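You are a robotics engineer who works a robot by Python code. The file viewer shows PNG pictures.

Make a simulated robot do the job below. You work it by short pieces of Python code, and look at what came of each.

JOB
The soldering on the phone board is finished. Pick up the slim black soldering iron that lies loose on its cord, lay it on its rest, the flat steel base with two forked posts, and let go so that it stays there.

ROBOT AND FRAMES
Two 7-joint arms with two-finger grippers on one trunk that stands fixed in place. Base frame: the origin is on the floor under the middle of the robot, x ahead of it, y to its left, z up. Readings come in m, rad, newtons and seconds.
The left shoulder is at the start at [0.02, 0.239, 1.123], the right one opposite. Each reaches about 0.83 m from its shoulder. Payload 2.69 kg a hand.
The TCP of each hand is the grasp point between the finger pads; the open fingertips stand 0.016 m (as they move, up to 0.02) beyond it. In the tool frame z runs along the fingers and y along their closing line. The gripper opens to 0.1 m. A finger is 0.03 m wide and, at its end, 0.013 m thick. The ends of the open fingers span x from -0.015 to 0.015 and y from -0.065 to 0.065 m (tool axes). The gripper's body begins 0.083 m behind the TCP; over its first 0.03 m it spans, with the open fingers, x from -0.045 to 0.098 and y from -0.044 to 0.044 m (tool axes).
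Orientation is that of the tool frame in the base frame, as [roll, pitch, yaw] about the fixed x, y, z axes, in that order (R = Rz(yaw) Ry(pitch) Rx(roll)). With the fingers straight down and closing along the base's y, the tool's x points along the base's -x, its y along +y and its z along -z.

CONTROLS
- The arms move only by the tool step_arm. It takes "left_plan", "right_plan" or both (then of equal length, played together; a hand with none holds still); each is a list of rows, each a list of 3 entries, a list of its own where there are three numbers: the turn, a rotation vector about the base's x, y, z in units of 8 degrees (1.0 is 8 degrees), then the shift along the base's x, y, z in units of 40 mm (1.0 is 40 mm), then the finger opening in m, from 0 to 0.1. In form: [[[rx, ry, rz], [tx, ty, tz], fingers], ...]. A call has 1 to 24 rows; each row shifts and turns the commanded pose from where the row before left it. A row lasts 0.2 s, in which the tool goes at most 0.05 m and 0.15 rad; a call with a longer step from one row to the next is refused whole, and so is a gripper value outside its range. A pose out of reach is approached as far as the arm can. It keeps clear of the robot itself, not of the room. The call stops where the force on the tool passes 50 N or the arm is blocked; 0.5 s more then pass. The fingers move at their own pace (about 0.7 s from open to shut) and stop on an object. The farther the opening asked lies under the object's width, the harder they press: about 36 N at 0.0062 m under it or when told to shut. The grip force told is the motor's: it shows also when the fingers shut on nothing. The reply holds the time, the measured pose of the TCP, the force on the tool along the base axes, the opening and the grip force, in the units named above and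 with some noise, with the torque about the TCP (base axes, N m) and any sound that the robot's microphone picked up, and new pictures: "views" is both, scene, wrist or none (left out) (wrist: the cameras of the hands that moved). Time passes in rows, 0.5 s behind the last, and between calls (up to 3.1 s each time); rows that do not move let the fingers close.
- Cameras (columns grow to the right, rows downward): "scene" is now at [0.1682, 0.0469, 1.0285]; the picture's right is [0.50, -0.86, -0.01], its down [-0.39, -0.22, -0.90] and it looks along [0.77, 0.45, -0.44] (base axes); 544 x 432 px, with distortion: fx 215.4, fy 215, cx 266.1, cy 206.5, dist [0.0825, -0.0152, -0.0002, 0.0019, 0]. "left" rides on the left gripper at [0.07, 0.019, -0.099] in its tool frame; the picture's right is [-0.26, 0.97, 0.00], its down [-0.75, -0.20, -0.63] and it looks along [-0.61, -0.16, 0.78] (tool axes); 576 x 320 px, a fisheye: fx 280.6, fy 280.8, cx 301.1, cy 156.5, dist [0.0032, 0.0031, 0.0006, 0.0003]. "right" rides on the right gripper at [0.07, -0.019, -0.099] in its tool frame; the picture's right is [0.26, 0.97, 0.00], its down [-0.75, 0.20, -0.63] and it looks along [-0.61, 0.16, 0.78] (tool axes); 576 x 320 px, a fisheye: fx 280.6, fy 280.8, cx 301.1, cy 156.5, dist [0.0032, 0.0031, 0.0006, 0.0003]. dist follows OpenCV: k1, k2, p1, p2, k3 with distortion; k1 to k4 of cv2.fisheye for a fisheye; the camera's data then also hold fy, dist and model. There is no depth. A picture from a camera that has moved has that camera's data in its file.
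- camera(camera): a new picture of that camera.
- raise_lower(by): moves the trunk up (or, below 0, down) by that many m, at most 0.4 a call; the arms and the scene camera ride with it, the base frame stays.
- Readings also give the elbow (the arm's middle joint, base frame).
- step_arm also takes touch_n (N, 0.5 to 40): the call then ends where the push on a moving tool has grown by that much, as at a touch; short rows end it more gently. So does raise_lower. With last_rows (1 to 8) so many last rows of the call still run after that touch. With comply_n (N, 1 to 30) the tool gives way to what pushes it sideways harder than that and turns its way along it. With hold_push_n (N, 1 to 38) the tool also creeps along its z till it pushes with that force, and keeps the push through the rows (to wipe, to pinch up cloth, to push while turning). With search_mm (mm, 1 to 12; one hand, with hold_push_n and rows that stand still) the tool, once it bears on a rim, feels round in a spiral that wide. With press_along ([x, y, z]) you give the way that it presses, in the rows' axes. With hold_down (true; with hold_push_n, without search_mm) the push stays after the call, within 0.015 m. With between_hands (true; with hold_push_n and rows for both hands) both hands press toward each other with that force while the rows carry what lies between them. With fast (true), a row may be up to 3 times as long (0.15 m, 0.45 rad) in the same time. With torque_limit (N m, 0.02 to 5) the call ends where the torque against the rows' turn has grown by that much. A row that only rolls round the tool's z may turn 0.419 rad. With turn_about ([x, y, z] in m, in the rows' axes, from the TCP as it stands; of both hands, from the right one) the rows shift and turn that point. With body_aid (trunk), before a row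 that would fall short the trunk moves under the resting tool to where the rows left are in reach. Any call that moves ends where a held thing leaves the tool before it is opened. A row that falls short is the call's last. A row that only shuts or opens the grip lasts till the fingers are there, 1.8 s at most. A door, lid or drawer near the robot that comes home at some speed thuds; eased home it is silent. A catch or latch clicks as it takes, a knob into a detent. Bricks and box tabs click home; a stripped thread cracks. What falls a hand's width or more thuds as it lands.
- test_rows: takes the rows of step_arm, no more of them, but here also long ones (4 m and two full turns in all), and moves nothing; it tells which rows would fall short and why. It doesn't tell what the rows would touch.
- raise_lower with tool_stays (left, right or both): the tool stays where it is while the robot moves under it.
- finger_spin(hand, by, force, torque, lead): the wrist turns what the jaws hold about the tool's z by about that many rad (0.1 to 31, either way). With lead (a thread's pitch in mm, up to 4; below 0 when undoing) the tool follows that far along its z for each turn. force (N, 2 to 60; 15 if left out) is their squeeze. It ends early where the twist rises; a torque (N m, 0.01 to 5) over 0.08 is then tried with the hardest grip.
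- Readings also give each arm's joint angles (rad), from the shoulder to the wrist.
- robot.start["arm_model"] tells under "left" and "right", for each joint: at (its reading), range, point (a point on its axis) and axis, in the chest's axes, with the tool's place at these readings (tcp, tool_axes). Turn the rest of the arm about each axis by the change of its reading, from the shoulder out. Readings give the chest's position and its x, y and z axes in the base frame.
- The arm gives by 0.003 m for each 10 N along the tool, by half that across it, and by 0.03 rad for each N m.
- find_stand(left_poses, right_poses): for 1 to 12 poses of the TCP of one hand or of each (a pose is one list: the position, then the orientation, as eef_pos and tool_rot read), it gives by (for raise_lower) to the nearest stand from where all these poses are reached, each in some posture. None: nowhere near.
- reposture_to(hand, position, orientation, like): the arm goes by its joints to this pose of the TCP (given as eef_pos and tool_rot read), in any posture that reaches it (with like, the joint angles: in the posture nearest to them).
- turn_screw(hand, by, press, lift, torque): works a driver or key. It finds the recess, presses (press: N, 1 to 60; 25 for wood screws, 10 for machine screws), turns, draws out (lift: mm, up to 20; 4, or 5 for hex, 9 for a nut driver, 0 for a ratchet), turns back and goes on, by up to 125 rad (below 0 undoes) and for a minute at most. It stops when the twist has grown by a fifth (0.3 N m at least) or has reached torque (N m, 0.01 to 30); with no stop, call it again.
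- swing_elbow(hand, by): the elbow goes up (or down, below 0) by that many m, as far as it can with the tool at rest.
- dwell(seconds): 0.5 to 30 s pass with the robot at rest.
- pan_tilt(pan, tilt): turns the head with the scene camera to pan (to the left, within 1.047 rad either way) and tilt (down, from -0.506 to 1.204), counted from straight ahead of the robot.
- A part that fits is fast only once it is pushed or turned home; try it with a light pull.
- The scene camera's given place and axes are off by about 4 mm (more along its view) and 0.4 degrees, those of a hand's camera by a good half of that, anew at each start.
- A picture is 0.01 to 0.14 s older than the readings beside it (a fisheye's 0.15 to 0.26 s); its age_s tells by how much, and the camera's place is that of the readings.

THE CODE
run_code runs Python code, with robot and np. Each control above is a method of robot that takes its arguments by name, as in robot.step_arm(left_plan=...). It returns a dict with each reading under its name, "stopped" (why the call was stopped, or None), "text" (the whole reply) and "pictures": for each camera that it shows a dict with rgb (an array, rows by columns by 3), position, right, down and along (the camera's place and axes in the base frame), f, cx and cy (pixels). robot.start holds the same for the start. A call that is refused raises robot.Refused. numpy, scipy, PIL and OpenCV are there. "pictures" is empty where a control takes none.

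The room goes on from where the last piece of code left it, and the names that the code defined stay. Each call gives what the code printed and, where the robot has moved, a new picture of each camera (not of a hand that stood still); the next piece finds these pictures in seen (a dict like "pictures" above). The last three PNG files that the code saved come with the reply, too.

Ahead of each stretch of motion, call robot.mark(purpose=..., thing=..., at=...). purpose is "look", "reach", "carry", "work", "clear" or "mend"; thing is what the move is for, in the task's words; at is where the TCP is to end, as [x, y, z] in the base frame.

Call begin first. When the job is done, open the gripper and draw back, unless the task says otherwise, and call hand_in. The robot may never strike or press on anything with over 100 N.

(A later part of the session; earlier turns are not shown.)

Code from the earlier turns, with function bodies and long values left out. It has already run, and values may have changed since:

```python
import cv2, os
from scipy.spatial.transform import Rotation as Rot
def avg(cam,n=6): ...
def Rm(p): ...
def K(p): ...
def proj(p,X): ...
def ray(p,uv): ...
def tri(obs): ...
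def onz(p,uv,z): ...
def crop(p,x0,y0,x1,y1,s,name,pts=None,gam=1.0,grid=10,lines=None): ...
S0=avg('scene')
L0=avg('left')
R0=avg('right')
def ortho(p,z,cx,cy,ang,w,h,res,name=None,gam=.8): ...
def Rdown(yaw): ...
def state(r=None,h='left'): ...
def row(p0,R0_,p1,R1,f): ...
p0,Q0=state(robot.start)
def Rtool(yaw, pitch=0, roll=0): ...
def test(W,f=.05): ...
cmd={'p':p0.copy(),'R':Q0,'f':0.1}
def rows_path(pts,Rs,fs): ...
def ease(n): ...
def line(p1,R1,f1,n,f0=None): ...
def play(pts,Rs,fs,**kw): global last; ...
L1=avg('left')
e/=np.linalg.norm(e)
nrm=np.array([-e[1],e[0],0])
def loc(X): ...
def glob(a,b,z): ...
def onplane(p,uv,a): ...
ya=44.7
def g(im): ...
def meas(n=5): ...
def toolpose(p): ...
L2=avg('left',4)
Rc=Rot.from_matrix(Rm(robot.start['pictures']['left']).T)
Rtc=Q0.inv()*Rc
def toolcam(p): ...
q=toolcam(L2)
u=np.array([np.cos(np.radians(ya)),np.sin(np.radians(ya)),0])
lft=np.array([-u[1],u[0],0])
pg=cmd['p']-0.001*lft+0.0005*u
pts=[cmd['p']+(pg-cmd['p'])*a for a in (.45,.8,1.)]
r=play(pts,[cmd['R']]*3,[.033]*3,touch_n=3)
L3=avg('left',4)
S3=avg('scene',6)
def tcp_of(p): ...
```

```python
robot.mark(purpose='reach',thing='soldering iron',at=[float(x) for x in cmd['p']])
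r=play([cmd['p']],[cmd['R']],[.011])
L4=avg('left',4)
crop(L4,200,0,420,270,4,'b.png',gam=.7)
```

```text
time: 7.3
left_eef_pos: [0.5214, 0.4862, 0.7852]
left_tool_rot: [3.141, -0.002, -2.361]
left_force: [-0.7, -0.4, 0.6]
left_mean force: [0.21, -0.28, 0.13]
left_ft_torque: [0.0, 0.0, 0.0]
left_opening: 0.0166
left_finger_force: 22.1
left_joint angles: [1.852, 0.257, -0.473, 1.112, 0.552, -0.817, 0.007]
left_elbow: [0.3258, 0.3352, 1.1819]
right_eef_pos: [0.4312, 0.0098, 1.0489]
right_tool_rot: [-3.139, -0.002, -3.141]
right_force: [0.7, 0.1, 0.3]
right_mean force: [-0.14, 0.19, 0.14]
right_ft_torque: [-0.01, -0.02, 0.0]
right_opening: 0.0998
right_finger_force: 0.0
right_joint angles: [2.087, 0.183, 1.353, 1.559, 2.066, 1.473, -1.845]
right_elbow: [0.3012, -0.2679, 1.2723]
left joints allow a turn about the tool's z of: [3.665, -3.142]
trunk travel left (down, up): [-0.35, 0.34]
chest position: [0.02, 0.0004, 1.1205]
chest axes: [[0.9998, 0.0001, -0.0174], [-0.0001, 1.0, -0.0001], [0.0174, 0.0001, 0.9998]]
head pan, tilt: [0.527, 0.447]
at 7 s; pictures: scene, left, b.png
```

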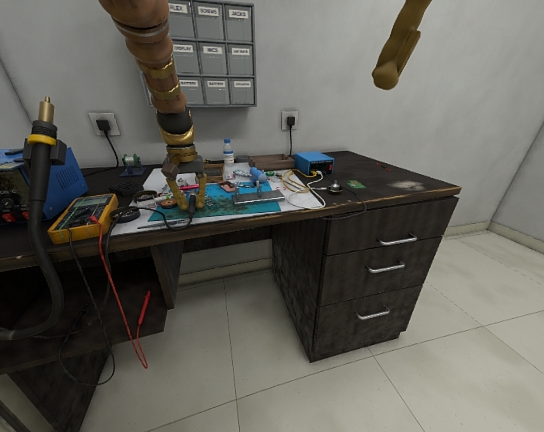

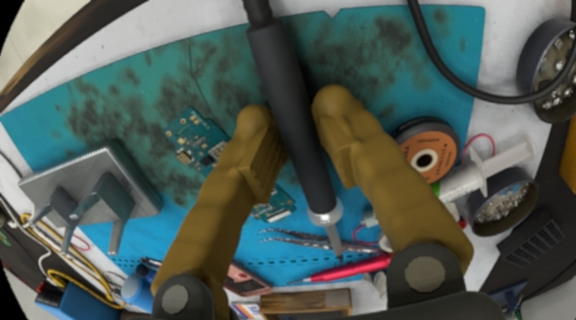

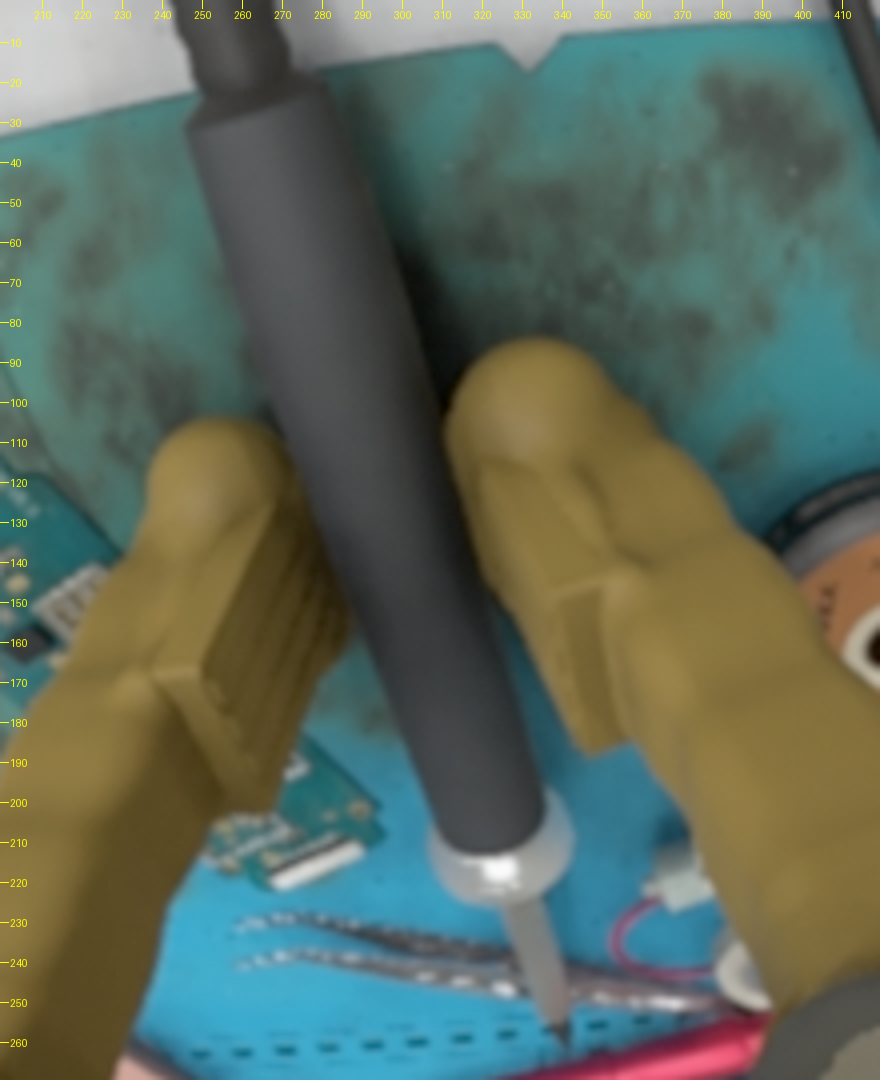

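```python
print('blue cap',tri([(S0,(262,178.5)),(L0,(366,256)),(L1,(151,238))]))
print('bottle cap',tri([(S0,(227,141)),(R0,(474,284))]))
# rest refined with L1,L2
o={'nl':[(L1,(157.3,92.3)),(L2,(109.5,142))],'fl':[(L1,(190,149)),(L2,(160,206))],'nr':[(L1,(61,137.5)),(L2,(21.5,180))],'fr':[(L1,(90.7,177.7)),(L2,(60,222.3))],
'p1n':[(L1,(129.7,137.2)),(L2,(77,207))],'p1f':[(L1,(154,172.3)),(L2,(114,244))],'p2n':[(L1,(80.3,155.7)),(L2,(34,216.5))],'p2f':[(L1,(103.7,184.7)),(L2,(66,246))]}
for k,v in o.items(): X,res_=tri(v); print(k,loc(X),res_)
yr=np.degrees(np.arctan2(e[1],e[0]))
Rp=Rtool(yr,0,13)
iron_t=np.array([0,0,.011])
Pplace=glob(-.027,0,.801)-Rp.apply(iron_t)
Pover=Pplace+[0,0,.042]
print(Pplace,Pover)
# flowing path: up, over, slightly down
n=16; P0=cmd['p'].copy(); Rs0=cmd['R']
def sm(t): t=np.clip(t,0,1); return t*t*(3-2*t)
pts=[];Rs=[]
for i in range(1,n+1):
    t=i/n; s=sm((t-.14)/.86); s=.75*s+.25*np.clip((t-.14)/.86,0,1)
    z=P0[2]+(.868-P0[2])*sm(t/.45)+(Pover[2]-.868)*sm((t-.65)/.35)
    p=P0+(Pover-P0)*s; p[2]=z; pts.append(p); Rs.append(Rtool(ya+(yr-ya)*s,0,13*s))
rows=rows_path(pts,Rs,[.011]*n)
print([round(np.linalg.norm(r_[0])*np.radians(8),3) for r_ in rows])
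for p,R in zip(pts,Rs): print(p.round(3),(p+R.apply([-.128,0,.011])).round(3),(p+R.apply([.085,0,.011])).round(3))
```

```text
blue cap (array([0.7793, 0.4193, 0.7851]), array([ 0.6, -0.8,  1.5,  0.3, -0.4, -0.8]))
bottle cap (array([0.9321, 0.6901, 0.8612]), array([0.5, 0.5, 0.5, 0.3]))
nl [-0.0778 -0.0312  0.7803] [-0. -0.  0.  0.]
fl [-0.0766  0.0264  0.7779] [ 0.3  0.1 -0.2 -0.1]
nr [ 0.0612 -0.0309  0.7804] [ 0.2  0.2 -0.2 -0.2]
fr [0.0634 0.0259 0.7794] [ 0.4  0.3 -0.4 -0.3]
p1n [-0.0651 -0.0198  0.8185] [ 0.3  0.2 -0.2 -0.2]
p1f [-0.0652  0.0134  0.8184] [ 0.3  0.2 -0.2 -0.1]
p2n [-0.0048 -0.0201  0.8194] [ 0.8  0.7 -0.7 -0.5]
p2f [-0.0043  0.0132  0.8184] [ 0.8  0.6 -0.7 -0.4]
[0.63759642 0.37789641 0.81171807] [0.63759642 0.37789641 0.85371807]
[np.float64(0.0), np.float64(0.0), np.float64(0.032), np.float64(0.071), np.float64(0.099), np.float64(0.122), np.float64(0.139), np.float64(0.15), np.float64(0.156), np.float64(0.157), np.float64(0.152), np.float64(0.142), np.float64(0.126), np.float64(0.105), np.float64(0.078), np.float64(0.046)]
[0.522 0.485 0.787] [0.613 0.575 0.776] [0.462 0.425 0.776]
[0.522 0.485 0.799] [0.613 0.575 0.788] [0.462 0.425 0.788]
[0.525 0.483 0.815] [0.618 0.57  0.804] [0.462 0.425 0.804]
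[0.53  0.478 0.832] [0.629 0.558 0.821] [0.464 0.425 0.821]
[0.537 0.471 0.849] [0.644 0.541 0.838] [0.466 0.425 0.838]
[0.546 0.463 0.862] [0.66  0.52  0.851] [0.47  0.426 0.851]
[0.556 0.453 0.868] [0.677 0.495 0.857] [0.475 0.427 0.857]
[0.567 0.443 0.868] [0.693 0.466 0.857] [0.483 0.43  0.857]
[0.579 0.433 0.868] [0.706 0.436 0.857] [0.494 0.432 0.857]
[0.59  0.422 0.868] [0.717 0.406 0.857] [0.506 0.435 0.857]
[0.601 0.412 0.868] [0.724 0.377 0.857] [0.52  0.437 0.857]
[0.612 0.402 0.865] [0.729 0.351 0.854] [0.535 0.439 0.854]
[0.621 0.394 0.862] [0.731 0.328 0.851] [0.55  0.44  0.851]
[0.628 0.386 0.858] [0.731 0.31  0.847] [0.562 0.44  0.847]
[0.634 0.381 0.855] [0.731 0.297 0.844] [0.573 0.44  0.844]
[0.638 0.378 0.854] [0.73  0.29  0.843] [0.579 0.439 0.843]
at 7 s; pictures: none, as the robot has not moved
```

```python
n=19;pts=[];Rs=[]
for i in range(1,n+1):
    t=i/n; s=sm((t-.14)/.86); s=.75*s+.25*np.clip((t-.14)/.86,0,1)
    z=P0[2]+(.862-P0[2])*sm(t/.42)+(Pover[2]-.003-.862)*sm((t-.65)/.35)
    p=P0+(Pover-P0)*s; p[2]=z; pts.append(p); Rs.append(Rtool(ya+(yr-ya)*s,0,13*s))
print(robot.test_rows(left_plan=rows_path(pts,Rs,[.011]*n))['text'])
robot.mark(purpose='carry',thing='soldering iron',at=[float(x) for x in Pplace])
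r=play(pts,Rs,[.011]*n)
L5=avg('left',5);S5=avg('scene',8)
crop(L5,130,0,470,320,3,'a.png',gam=.7,grid=20)
crop(S5,110,140,310,250,7,'b.png',gam=.75)
```

```text
every row is in reach
time: 11.5
left_eef_pos: [0.6372, 0.3775, 0.8517]
left_tool_rot: [2.922, 0.001, 2.367]
left_force: [0.4, 0.4, 0.7]
left_ft_torque: [-0.01, 0.03, -0.01]
left_opening: 0.0166
left_finger_force: 22.7
left_joint angles: [1.901, 0.07, -0.288, 0.934, 0.169, -0.789, -1.018]
left_elbow: [0.329, 0.2693, 1.1984]
right_eef_pos: [0.4312, 0.0099, 1.0489]
right_tool_rot: [-3.139, -0.002, -3.141]
right_force: [0.1, 0.5, 0.2]
right_ft_torque: [-0.02, 0.0, 0.0]
right_opening: 0.0998
right_finger_force: 0.0
right_joint angles: [2.084, 0.183, 1.351, 1.562, 2.063, 1.468, -1.843]
right_elbow: [0.3028, -0.2693, 1.277]
left joints allow a turn about the tool's z of: [2.269, -4.189]
trunk travel left (down, up): [-0.35, 0.34]
chest position: [0.0194, 0.0008, 1.1239]
chest axes: [[0.9998, 0.0001, -0.0175], [-0.0001, 1.0, -0.0001], [0.0175, 0.0001, 0.9998]]
head pan, tilt: [0.527, 0.447]
at 12 s; pictures: scene, left, a.png, b.png
```

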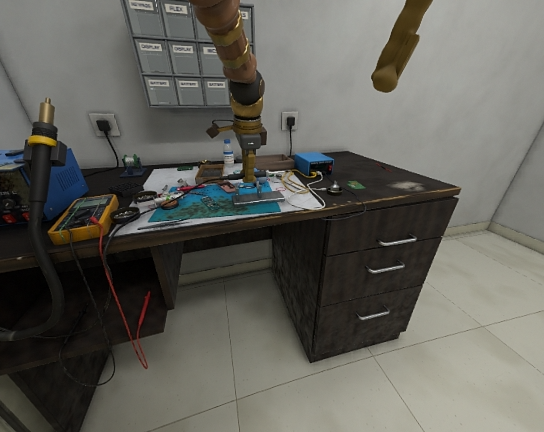

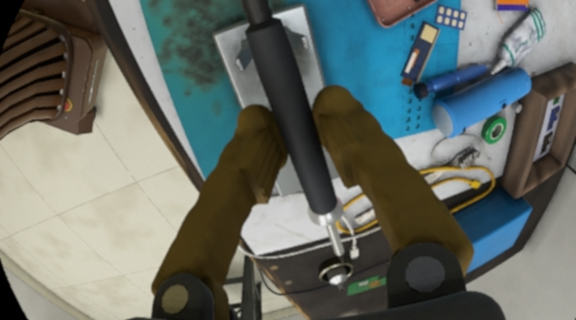

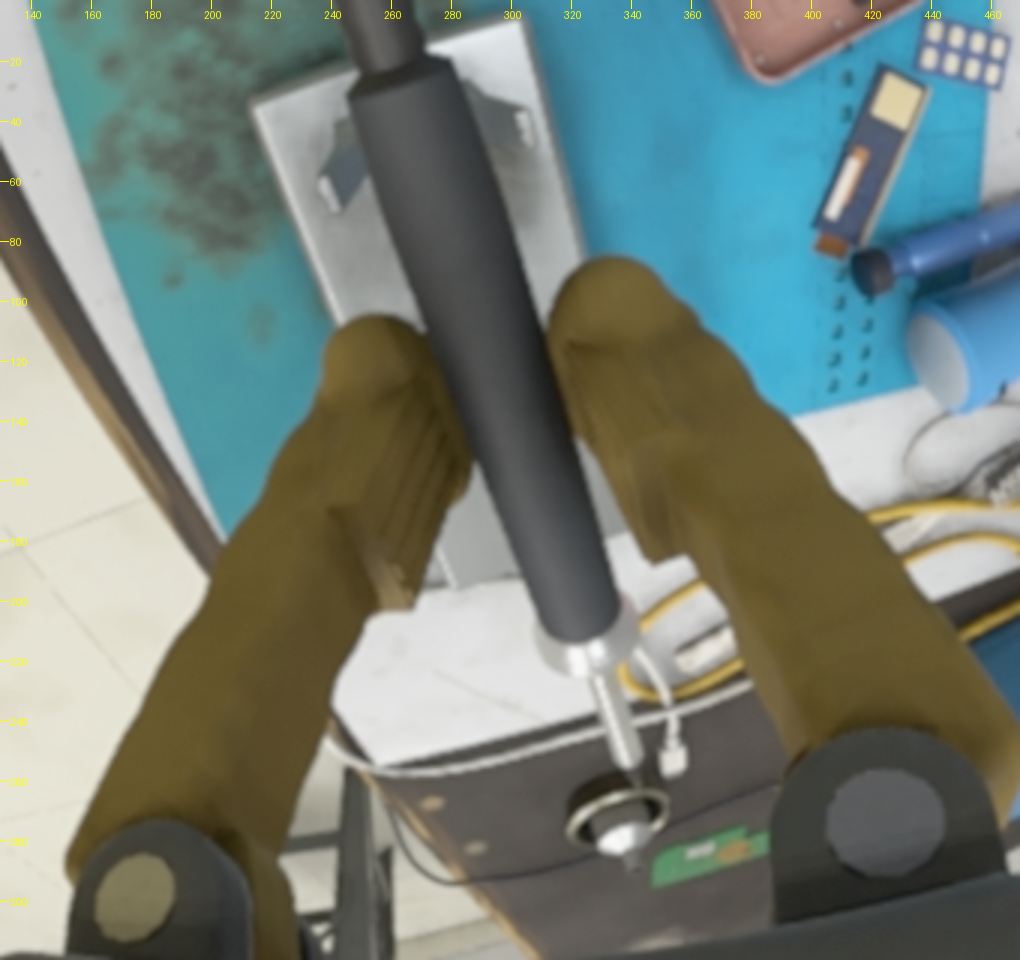

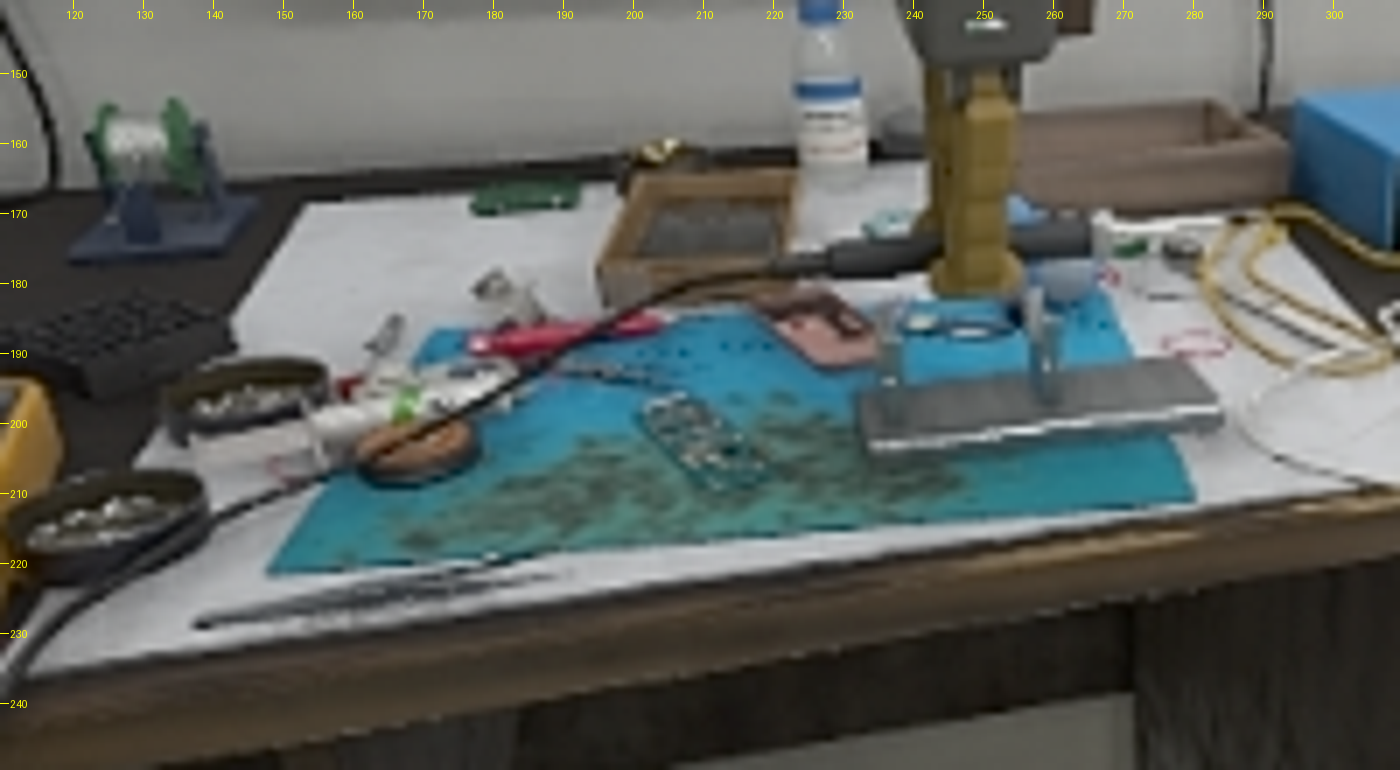

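```python
print('tcp',tcp_of(L5))
o={'nl':[(L1,(157.3,92.3)),(L2,(109.5,142)),(L5,(213.5,34.5)),(L0,(342.7,201.7))],'fl':[(L1,(190,149)),(L2,(160,206)),(L5,(303,6.5)),(L0,(367,210.5))],
'nr':[(L1,(61,137.5)),(L2,(21.5,180)),(L5,(281.5,195)),(L0,(303,240.5))],
'p1n':[(L1,(129.7,137.2)),(L2,(77,207)),(L5,(239,64)),(L0,(347,224.2))],'p1f':[(L1,(154,172.3)),(L2,(114,244)),(L5,(304.3,42.3)),(L0,(360.3,230.3))]}
for k,v in o.items(): X,res_=tri(v); print(k,loc(X),res_)
for z in (.810,.812,.814): print(z,loc(onz(L5,(239,64),z)),loc(onz(L5,(304.3,42.3),z)))
print([loc(onz(L5,uv,.773)) for uv in [(213.5,34.5),(303,6.5),(281.5,195)]])
q=toolcam(L5); Rt=Rot.from_matrix(Rm(L5).T)*Rtc.inv(); Pt=tcp_of(L5)
# iron in the tool frame: same image rows as before, depth from its known length and width
E=[((246,32),(280.5,21)),((308.5,206),(335.5,198))]
for z in [.008,.010,.012]:
    print(z)
    for a,b in E:
        A=onz(q,a,z);B=onz(q,b,z);M=(A+B)/2;print(M.round(4),np.linalg.norm(A-B).round(4),loc(Pt+Rt.apply(M)))
print('scene: iron ends',tri([(S5,(228,177)),(L5,(263.3,26.5))]),tri([(S5,(265.3,173.3)),(L5,(322,202))]))
print(loc(tri([(S5,(228,177)),(L5,(263.3,26.5))])[0]),loc(tri([(S5,(265.3,173.3)),(L5,(322,202))])[0]))
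def postlines():
    Ls=[]
    for a in (-.059,.0053):
        Ls.append([glob(a,b,z) for b,z in [(-.0173,.812),(-.011,.792),(.011,.792),(.0173,.812)]])
    Ls.append([glob(a,b,.773) for a,b in [(-.0728,-.029),(.0728,-.029),(.0728,.029),(-.0728,.029),(-.0728,-.029)]])
    return Ls
crop(S5,215,160,295,212,17,'a.png',gam=.75,grid=5,lines=postlines())
crop(L5,200,0,380,220,5,'b.png',gam=.8,lines=postlines())
```

```text
tcp [0.63605362 0.37736587 0.85010646]
nl [-0.0736 -0.0301  0.7763] [-1.4  0.4 -0.2 -1.   0.6 -1.2  0.2  0.6]
fl [-0.0727  0.0278  0.7745] [-1.4  0.  -1.5 -1.7  1.6 -2.4 -0.4  1. ]
nr [ 0.0676 -0.0303  0.7773] [-0.8  0.5 -0.3 -1.   0.3 -0.5  1.1  0.4]
p1n [-0.061  -0.0186  0.816 ] [-1.4  1.  -0.6 -1.2  0.6 -1.6 -0.8  0.8]
p1f [-0.0606  0.0152  0.8159] [-1.5  0.8 -1.2 -1.4  0.9 -1.6  0.4 -0.2]
0.81 [-0.0586 -0.0197  0.81  ] [-0.0584  0.0155  0.81  ]
0.812 [-0.0591 -0.0195  0.812 ] [-0.0589  0.0152  0.812 ]
0.814 [-0.0597 -0.0193  0.814 ] [-0.0595  0.0148  0.814 ]
[array([-0.0726, -0.0312,  0.773 ]), array([-0.0712,  0.0268,  0.773 ]), array([ 0.0722, -0.0313,  0.773 ])]
0.008
[ 0.0509 -0.0009  0.008 ] 0.014 [-0.0787 -0.0033  0.842 ]
[-0.0496 -0.0005  0.008 ] 0.0166 [ 0.0218 -0.0025  0.8422]
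0.01
[ 0.0506 -0.0013  0.01  ] 0.0142 [-0.0783 -0.0032  0.84  ]
[-0.0518 -0.0008  0.01  ] 0.0169 [ 0.0241 -0.0024  0.8402]
0.012
[ 0.0502 -0.0017  0.012 ] 0.0145 [-0.0779 -0.0031  0.838 ]
[-0.054  -0.0012  0.012 ] 0.0172 [ 0.0263 -0.0023  0.8382]
scene: iron ends (array([0.6003, 0.4138, 0.8424]), array([ 1.7, -0.5, -0.1, -0.2])) (array([0.672 , 0.344 , 0.8427]), array([ 0.1, -0.2, -0. , -0. ]))
[-0.0788 -0.0032  0.8424] [ 0.0213 -0.0024  0.8427]
at 12 s; pictures: a.png, b.png
```

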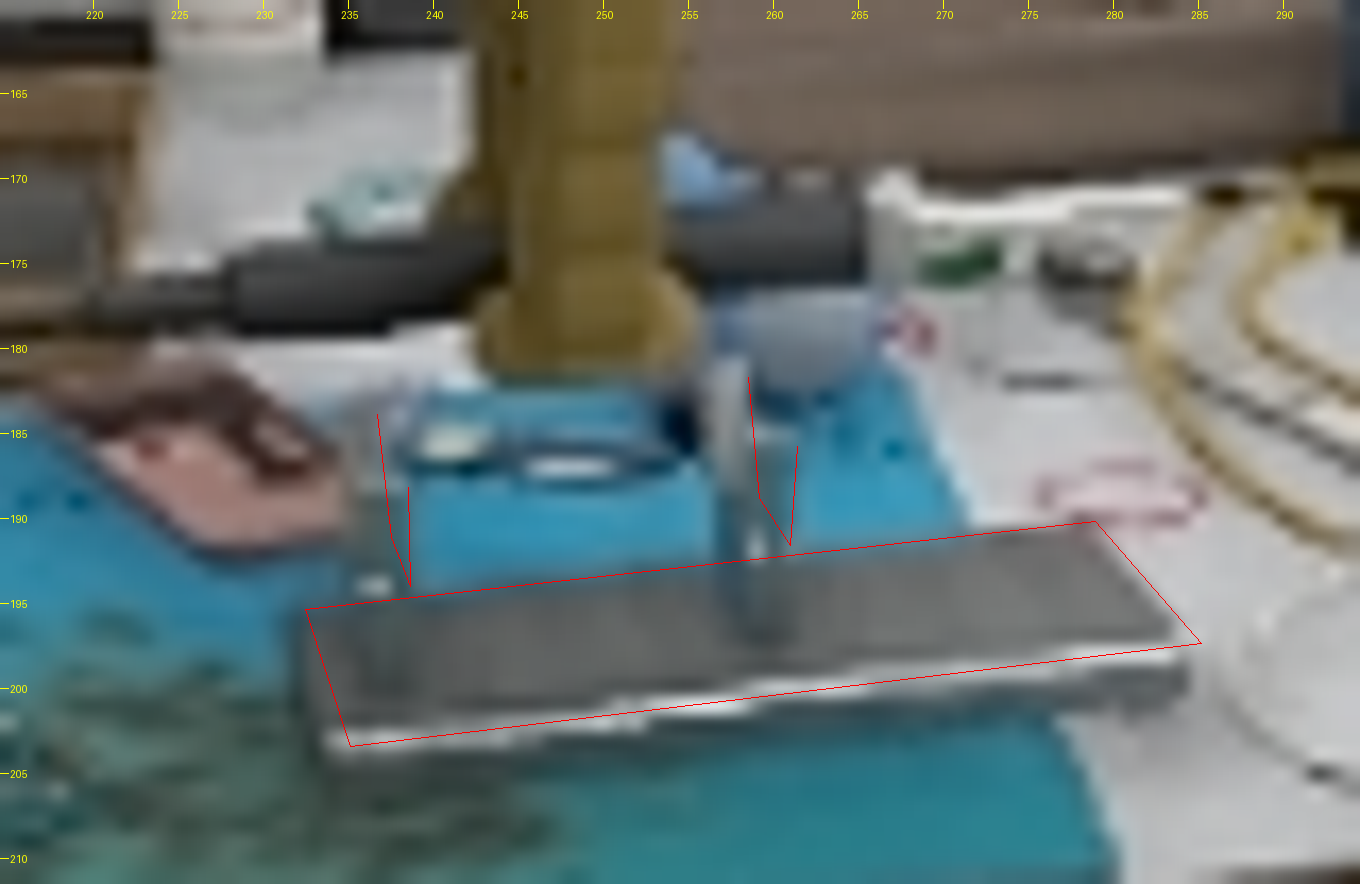

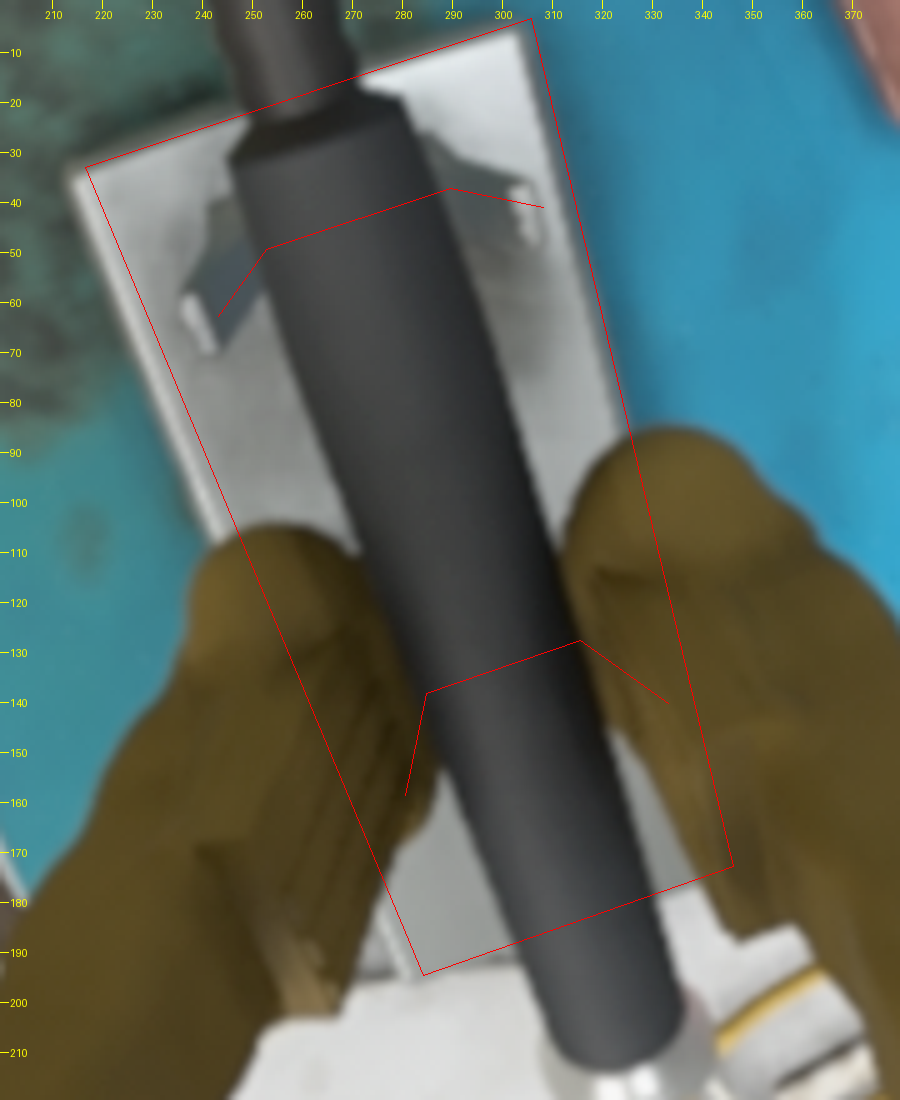

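```python
Pa=cmd['p'].copy(); sh=.0008*nrm
dz=[.004,.009,.014,.019,.024,.029,.033,.036,.038,.0395,.0407,.0419,.043,.044,.045,.046]
pts=[Pa+sh*min(1,d/.02)-[0,0,d] for d in dz]
robot.mark(purpose='carry',thing='soldering iron',at=[float(x) for x in Pa+sh-[0,0,.041]])
r=play(pts,[cmd['R']]*len(pts),[.011]*len(pts),touch_n=2.5)
print(r['stopped'])
L6=avg('left',5);S6=avg('scene',8)
print(tcp_of(L6))
crop(S6,205,160,295,212,15,'a.png',gam=.75,grid=5)
crop(L6,180,0,400,280,4,'b.png',gam=.8)
```

```text
time: 14.7
left_eef_pos: [0.6387, 0.3791, 0.8127]
left_tool_rot: [2.922, -0.003, 2.357]
left_force: [0.7, -1.4, 0.2]
left_ft_torque: [0.01, -0.02, 0.01]
left_opening: 0.0166
left_finger_force: 22.1
left_joint angles: [1.803, 0.086, -0.274, 0.86, 0.166, -0.764, -1.014]
left_elbow: [0.339, 0.2707, 1.169]
right_eef_pos: [0.4307, 0.0096, 1.0473]
right_tool_rot: [-3.139, -0.002, -3.141]
right_force: [0.4, -0.2, 0.1]
right_ft_torque: [0.02, 0.02, 0.01]
right_opening: 0.0998
right_finger_force: 0.0
right_joint angles: [2.084, 0.187, 1.349, 1.567, 2.061, 1.468, -1.843]
right_elbow: [0.3034, -0.2699, 1.2766]
left joints allow a turn about the tool's z of: [2.269, -4.189]
trunk travel left (down, up): [-0.35, 0.34]
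chest position: [0.0193, 0.0007, 1.1238]
chest axes: [[0.9998, 0.0, -0.0174], [0.0, 1.0, 0.0], [0.0174, 0.0, 0.9998]]
head pan, tilt: [0.527, 0.447]
stopped in row 13 (left hand): the force on the tool changed by as much as was asked; the commanded pose now lies on the row's line, as far along as the tool got
stopped in row 13 (left hand): the force on the tool changed by as much as was asked; the commanded pose now lies on the row's line, as far along as the tool got
[0.63689242 0.37975822 0.81246347]
at 15 s; pictures: scene, left, a.png, b.png
```

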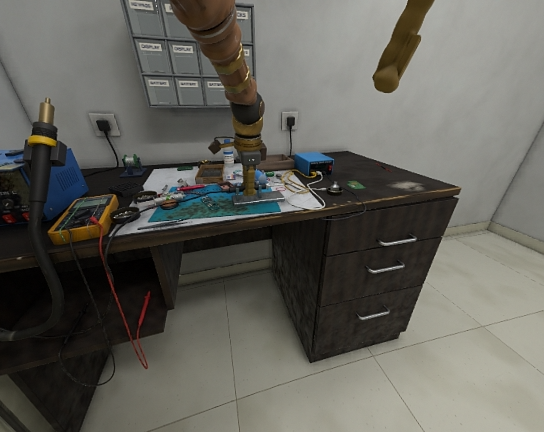

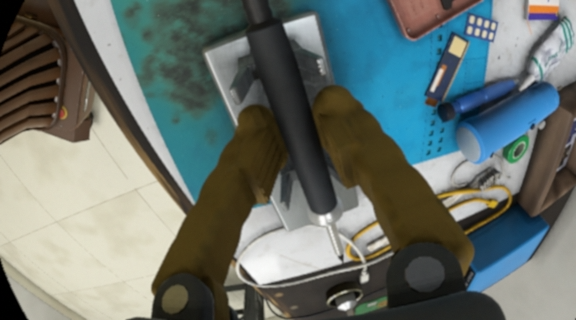

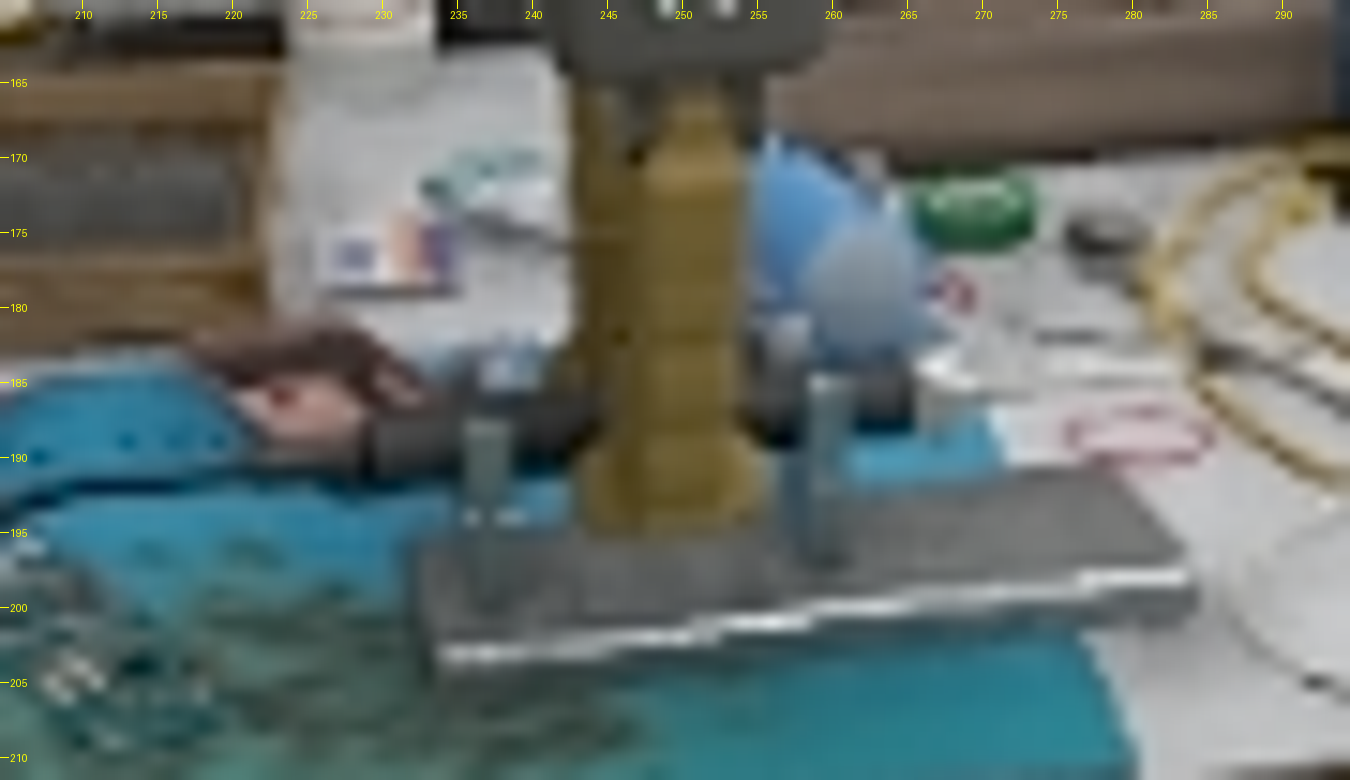

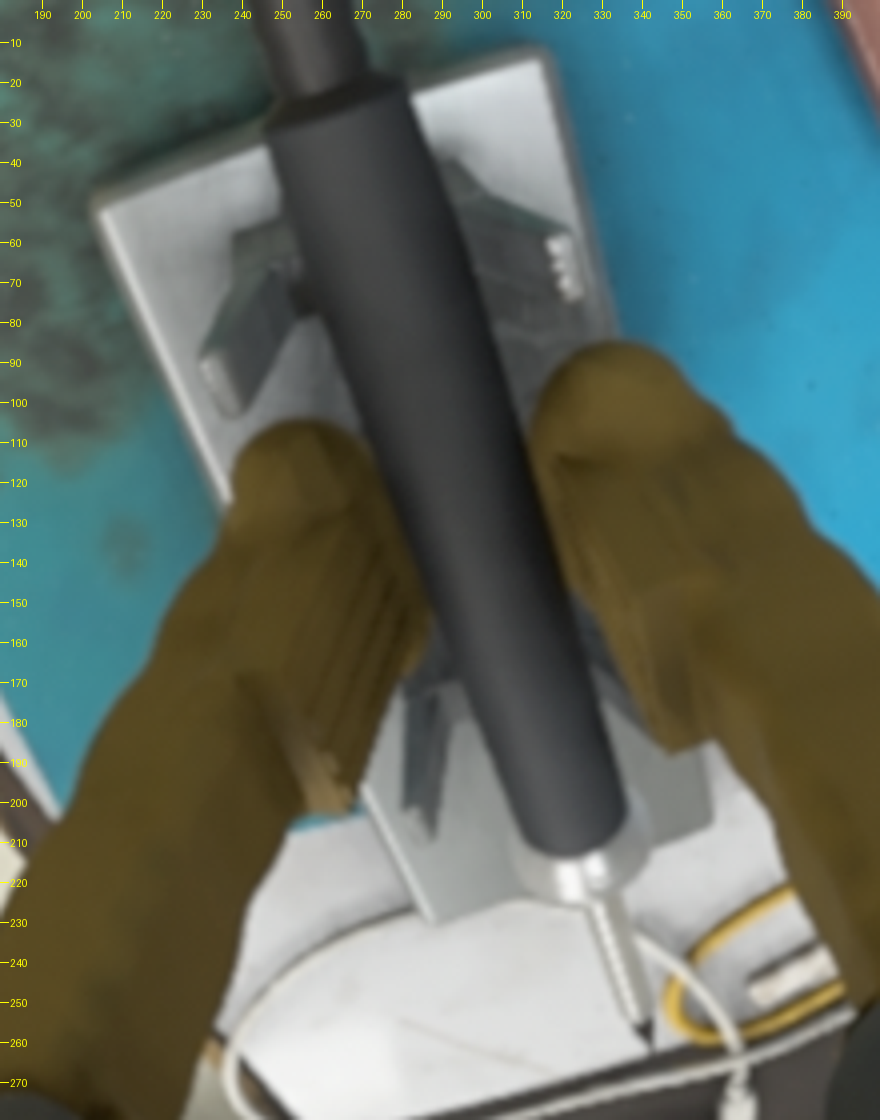

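```python
cmd['p']=(np.array(r['left_eef_pos'])+tcp_of(L6))/2
Pclear=cmd['p']-cmd['R'].apply([0,0,.06])+np.array([-.045,-.012,.06])
robot.mark(purpose='clear',thing='soldering iron',at=[float(x) for x in Pclear])
r=play([cmd['p']]*3,[cmd['R']]*3,[.020,.028,.036])
L7=avg('left',5);S7=avg('scene',8)
crop(S7,205,160,295,212,15,'a.png',gam=.75,grid=5)
crop(L7,180,0,400,280,4,'b.png',gam=.8)
```

```text
time: 16.3
left_eef_pos: [0.6377, 0.3789, 0.8135]
left_tool_rot: [2.922, 0.004, 2.36]
left_force: [0.3, 0.0, 0.8]
left_mean force: [-0.01, 0.06, 0.18]
left_ft_torque: [0.0, 0.01, -0.01]
left_opening: 0.0358
left_finger_force: 0.1
left_joint angles: [1.806, 0.086, -0.272, 0.871, 0.168, -0.754, -1.016]
left_elbow: [0.3384, 0.2722, 1.1715]
right_eef_pos: [0.4306, 0.0096, 1.0473]
right_tool_rot: [-3.139, -0.002, -3.141]
right_force: [-0.4, -0.9, 0.2]
right_mean force: [0.12, -0.17, 0.1]
right_ft_torque: [-0.01, -0.01, -0.01]
right_opening: 0.0998
right_finger_force: 0.0
right_joint angles: [2.084, 0.187, 1.349, 1.567, 2.061, 1.468, -1.843]
right_elbow: [0.3034, -0.2699, 1.2766]
left joints allow a turn about the tool's z of: [2.269, -4.189]
trunk travel left (down, up): [-0.35, 0.34]
chest position: [0.0193, 0.0008, 1.1239]
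chest axes: [[0.9998, 0.0, -0.0174], [0.0, 1.0, -0.0001], [0.0174, 0.0001, 0.9998]]
head pan, tilt: [0.527, 0.447]
at 16 s; pictures: scene, left, a.png, b.png
```

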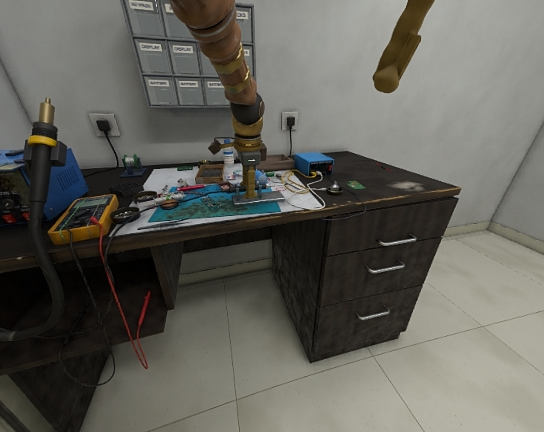

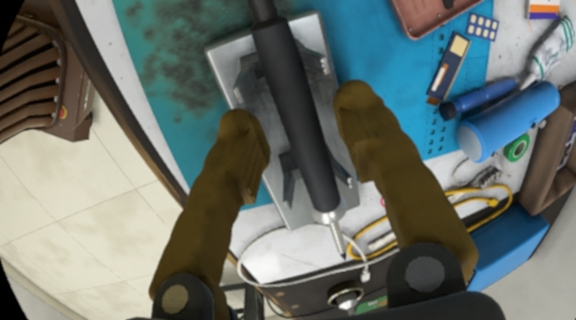

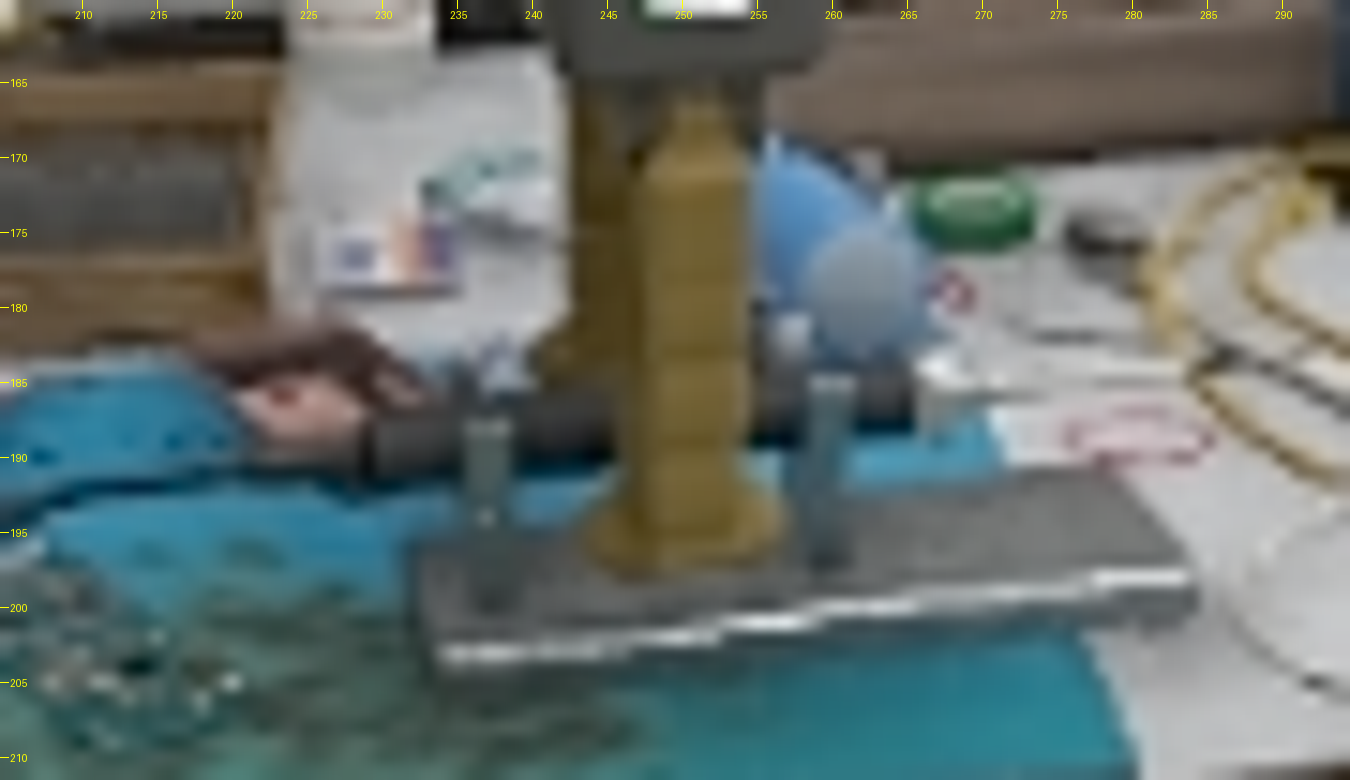

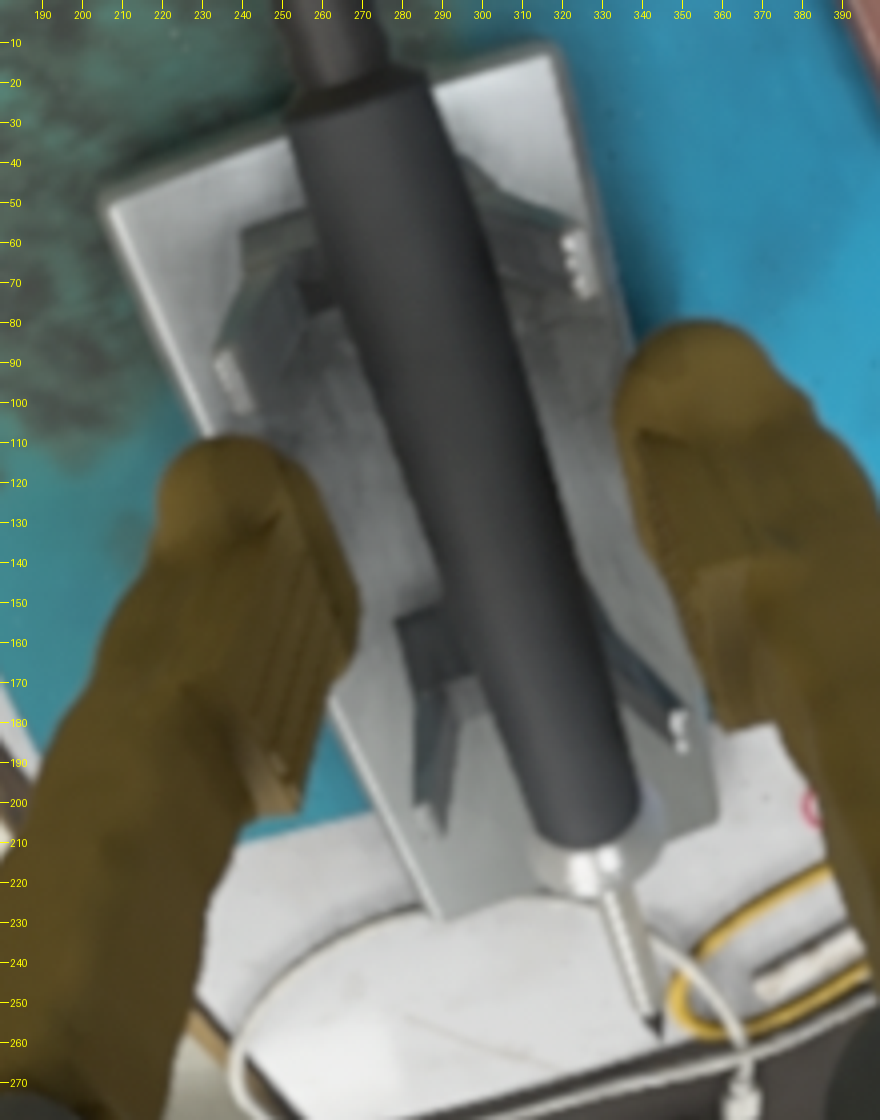

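```python
Pa=cmd['p'].copy(); Pb=Pa-cmd['R'].apply([0,0,.11]); n=8
s=ease(n); pts=[(1-t)**2*Pa+2*t*(1-t)*Pb+t*t*Pclear for t in s]
fs=[.036,.042,.052,.065,.08,.09,.1,.1]
robot.mark(purpose='clear',thing='soldering iron',at=[float(x) for x in Pclear])
r=play(pts,[cmd['R']]*n,fs)
S8=avg('scene',8)
d=robot.dwell(seconds=2)
L9=avg('left',5);S9=avg('scene',8)
crop(S9,90,150,330,250,6,'a.png',gam=.75)
crop(S0,90,150,330,250,6,'b.png',gam=.75)
crop(L9,130,0,470,260,3,'c.png',gam=.8,grid=20)
print(np.abs(S9['rgb'][178:205,215:290].astype(int)-S8['rgb'][178:205,215:290]).mean())
```

```text
time: 18.4
left_eef_pos: [0.5834, 0.3574, 0.9308]
left_tool_rot: [2.915, -0.002, 2.357]
left_force: [-0.3, -0.3, 1.1]
left_ft_torque: [-0.01, -0.01, 0.05]
left_opening: 0.0995
left_finger_force: 0.1
left_joint angles: [2.241, -0.003, -0.278, 1.367, 0.134, -0.695, -1.03]
left_elbow: [0.2902, 0.2468, 1.3]
right_eef_pos: [0.4307, 0.0096, 1.0473]
right_tool_rot: [-3.139, -0.002, -3.141]
right_force: [-0.3, 0.1, -0.9]
right_ft_torque: [-0.01, -0.03, 0.03]
right_opening: 0.0998
right_finger_force: 0.0
right_joint angles: [2.084, 0.187, 1.349, 1.567, 2.061, 1.468, -1.843]
right_elbow: [0.304, -0.2685, 1.2762]
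left joints allow a turn about the tool's z of: [2.618, -3.316]
trunk travel left (down, up): [-0.35, 0.34]
chest position: [0.0193, 0.0008, 1.1239]
chest axes: [[0.9998, 0.0, -0.0174], [0.0, 1.0, 0.0], [0.0174, 0.0, 0.9998]]
head pan, tilt: [0.527, 0.447]
1.785514403292181
at 20 s; pictures: scene, left, a.png, b.png, c.png
```

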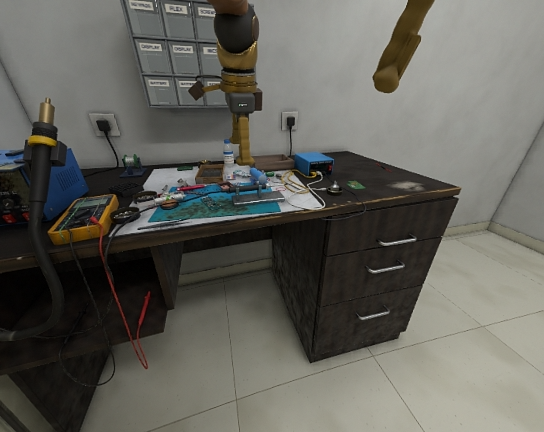

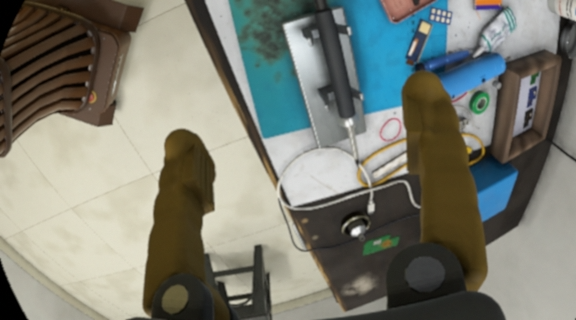

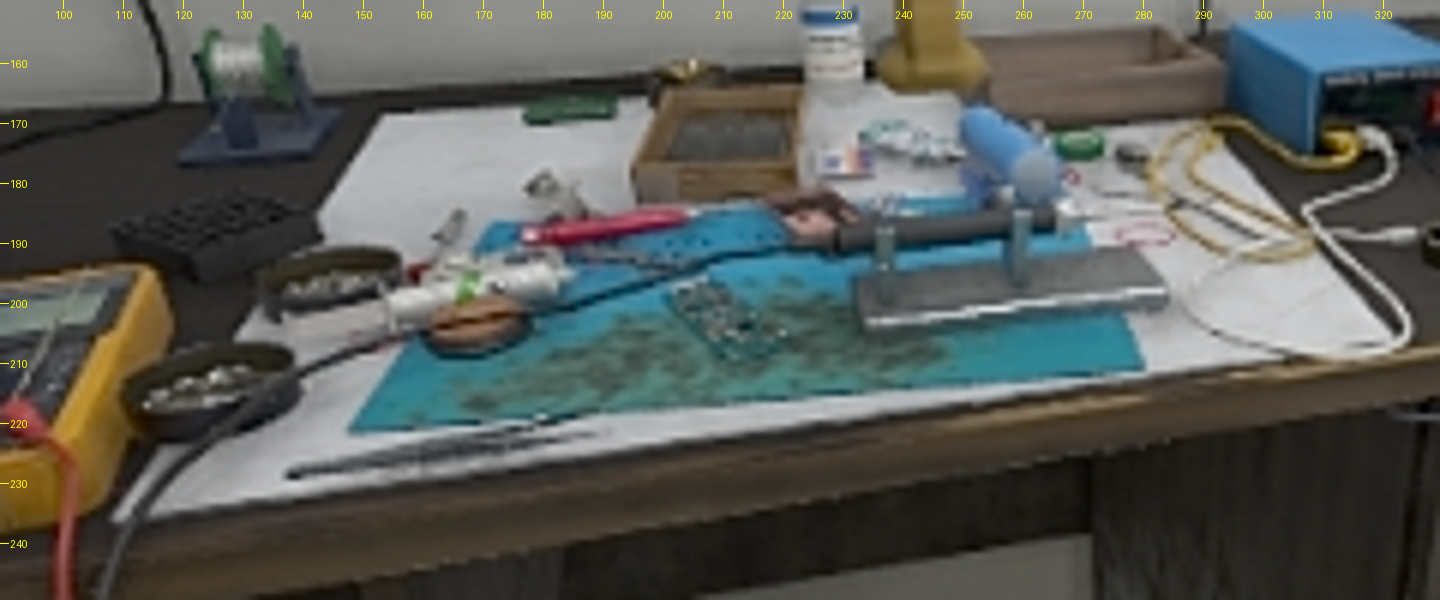

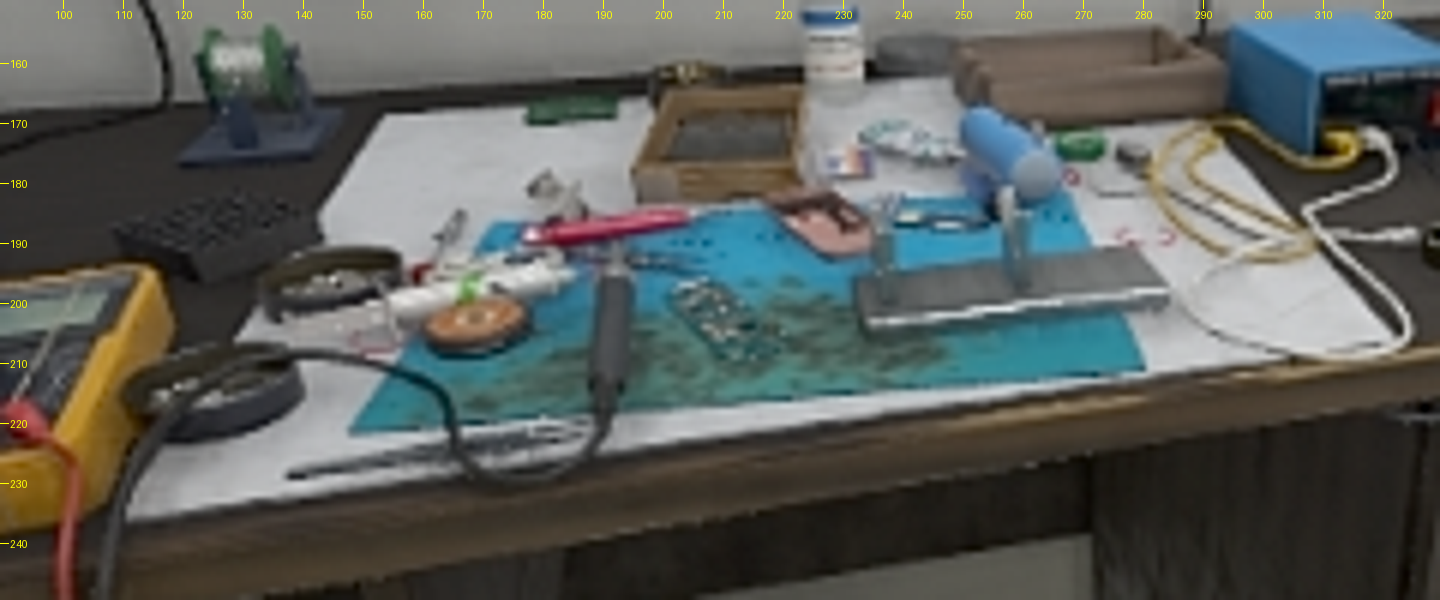

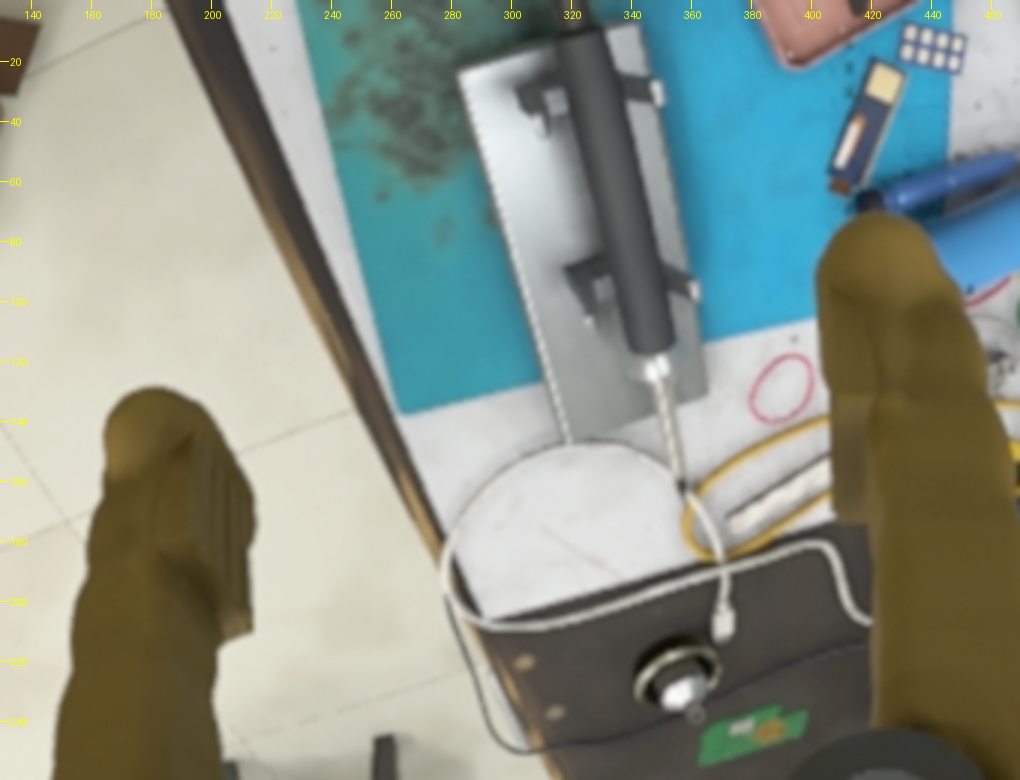

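Request:
hand_in()

```text
Handed in.
```

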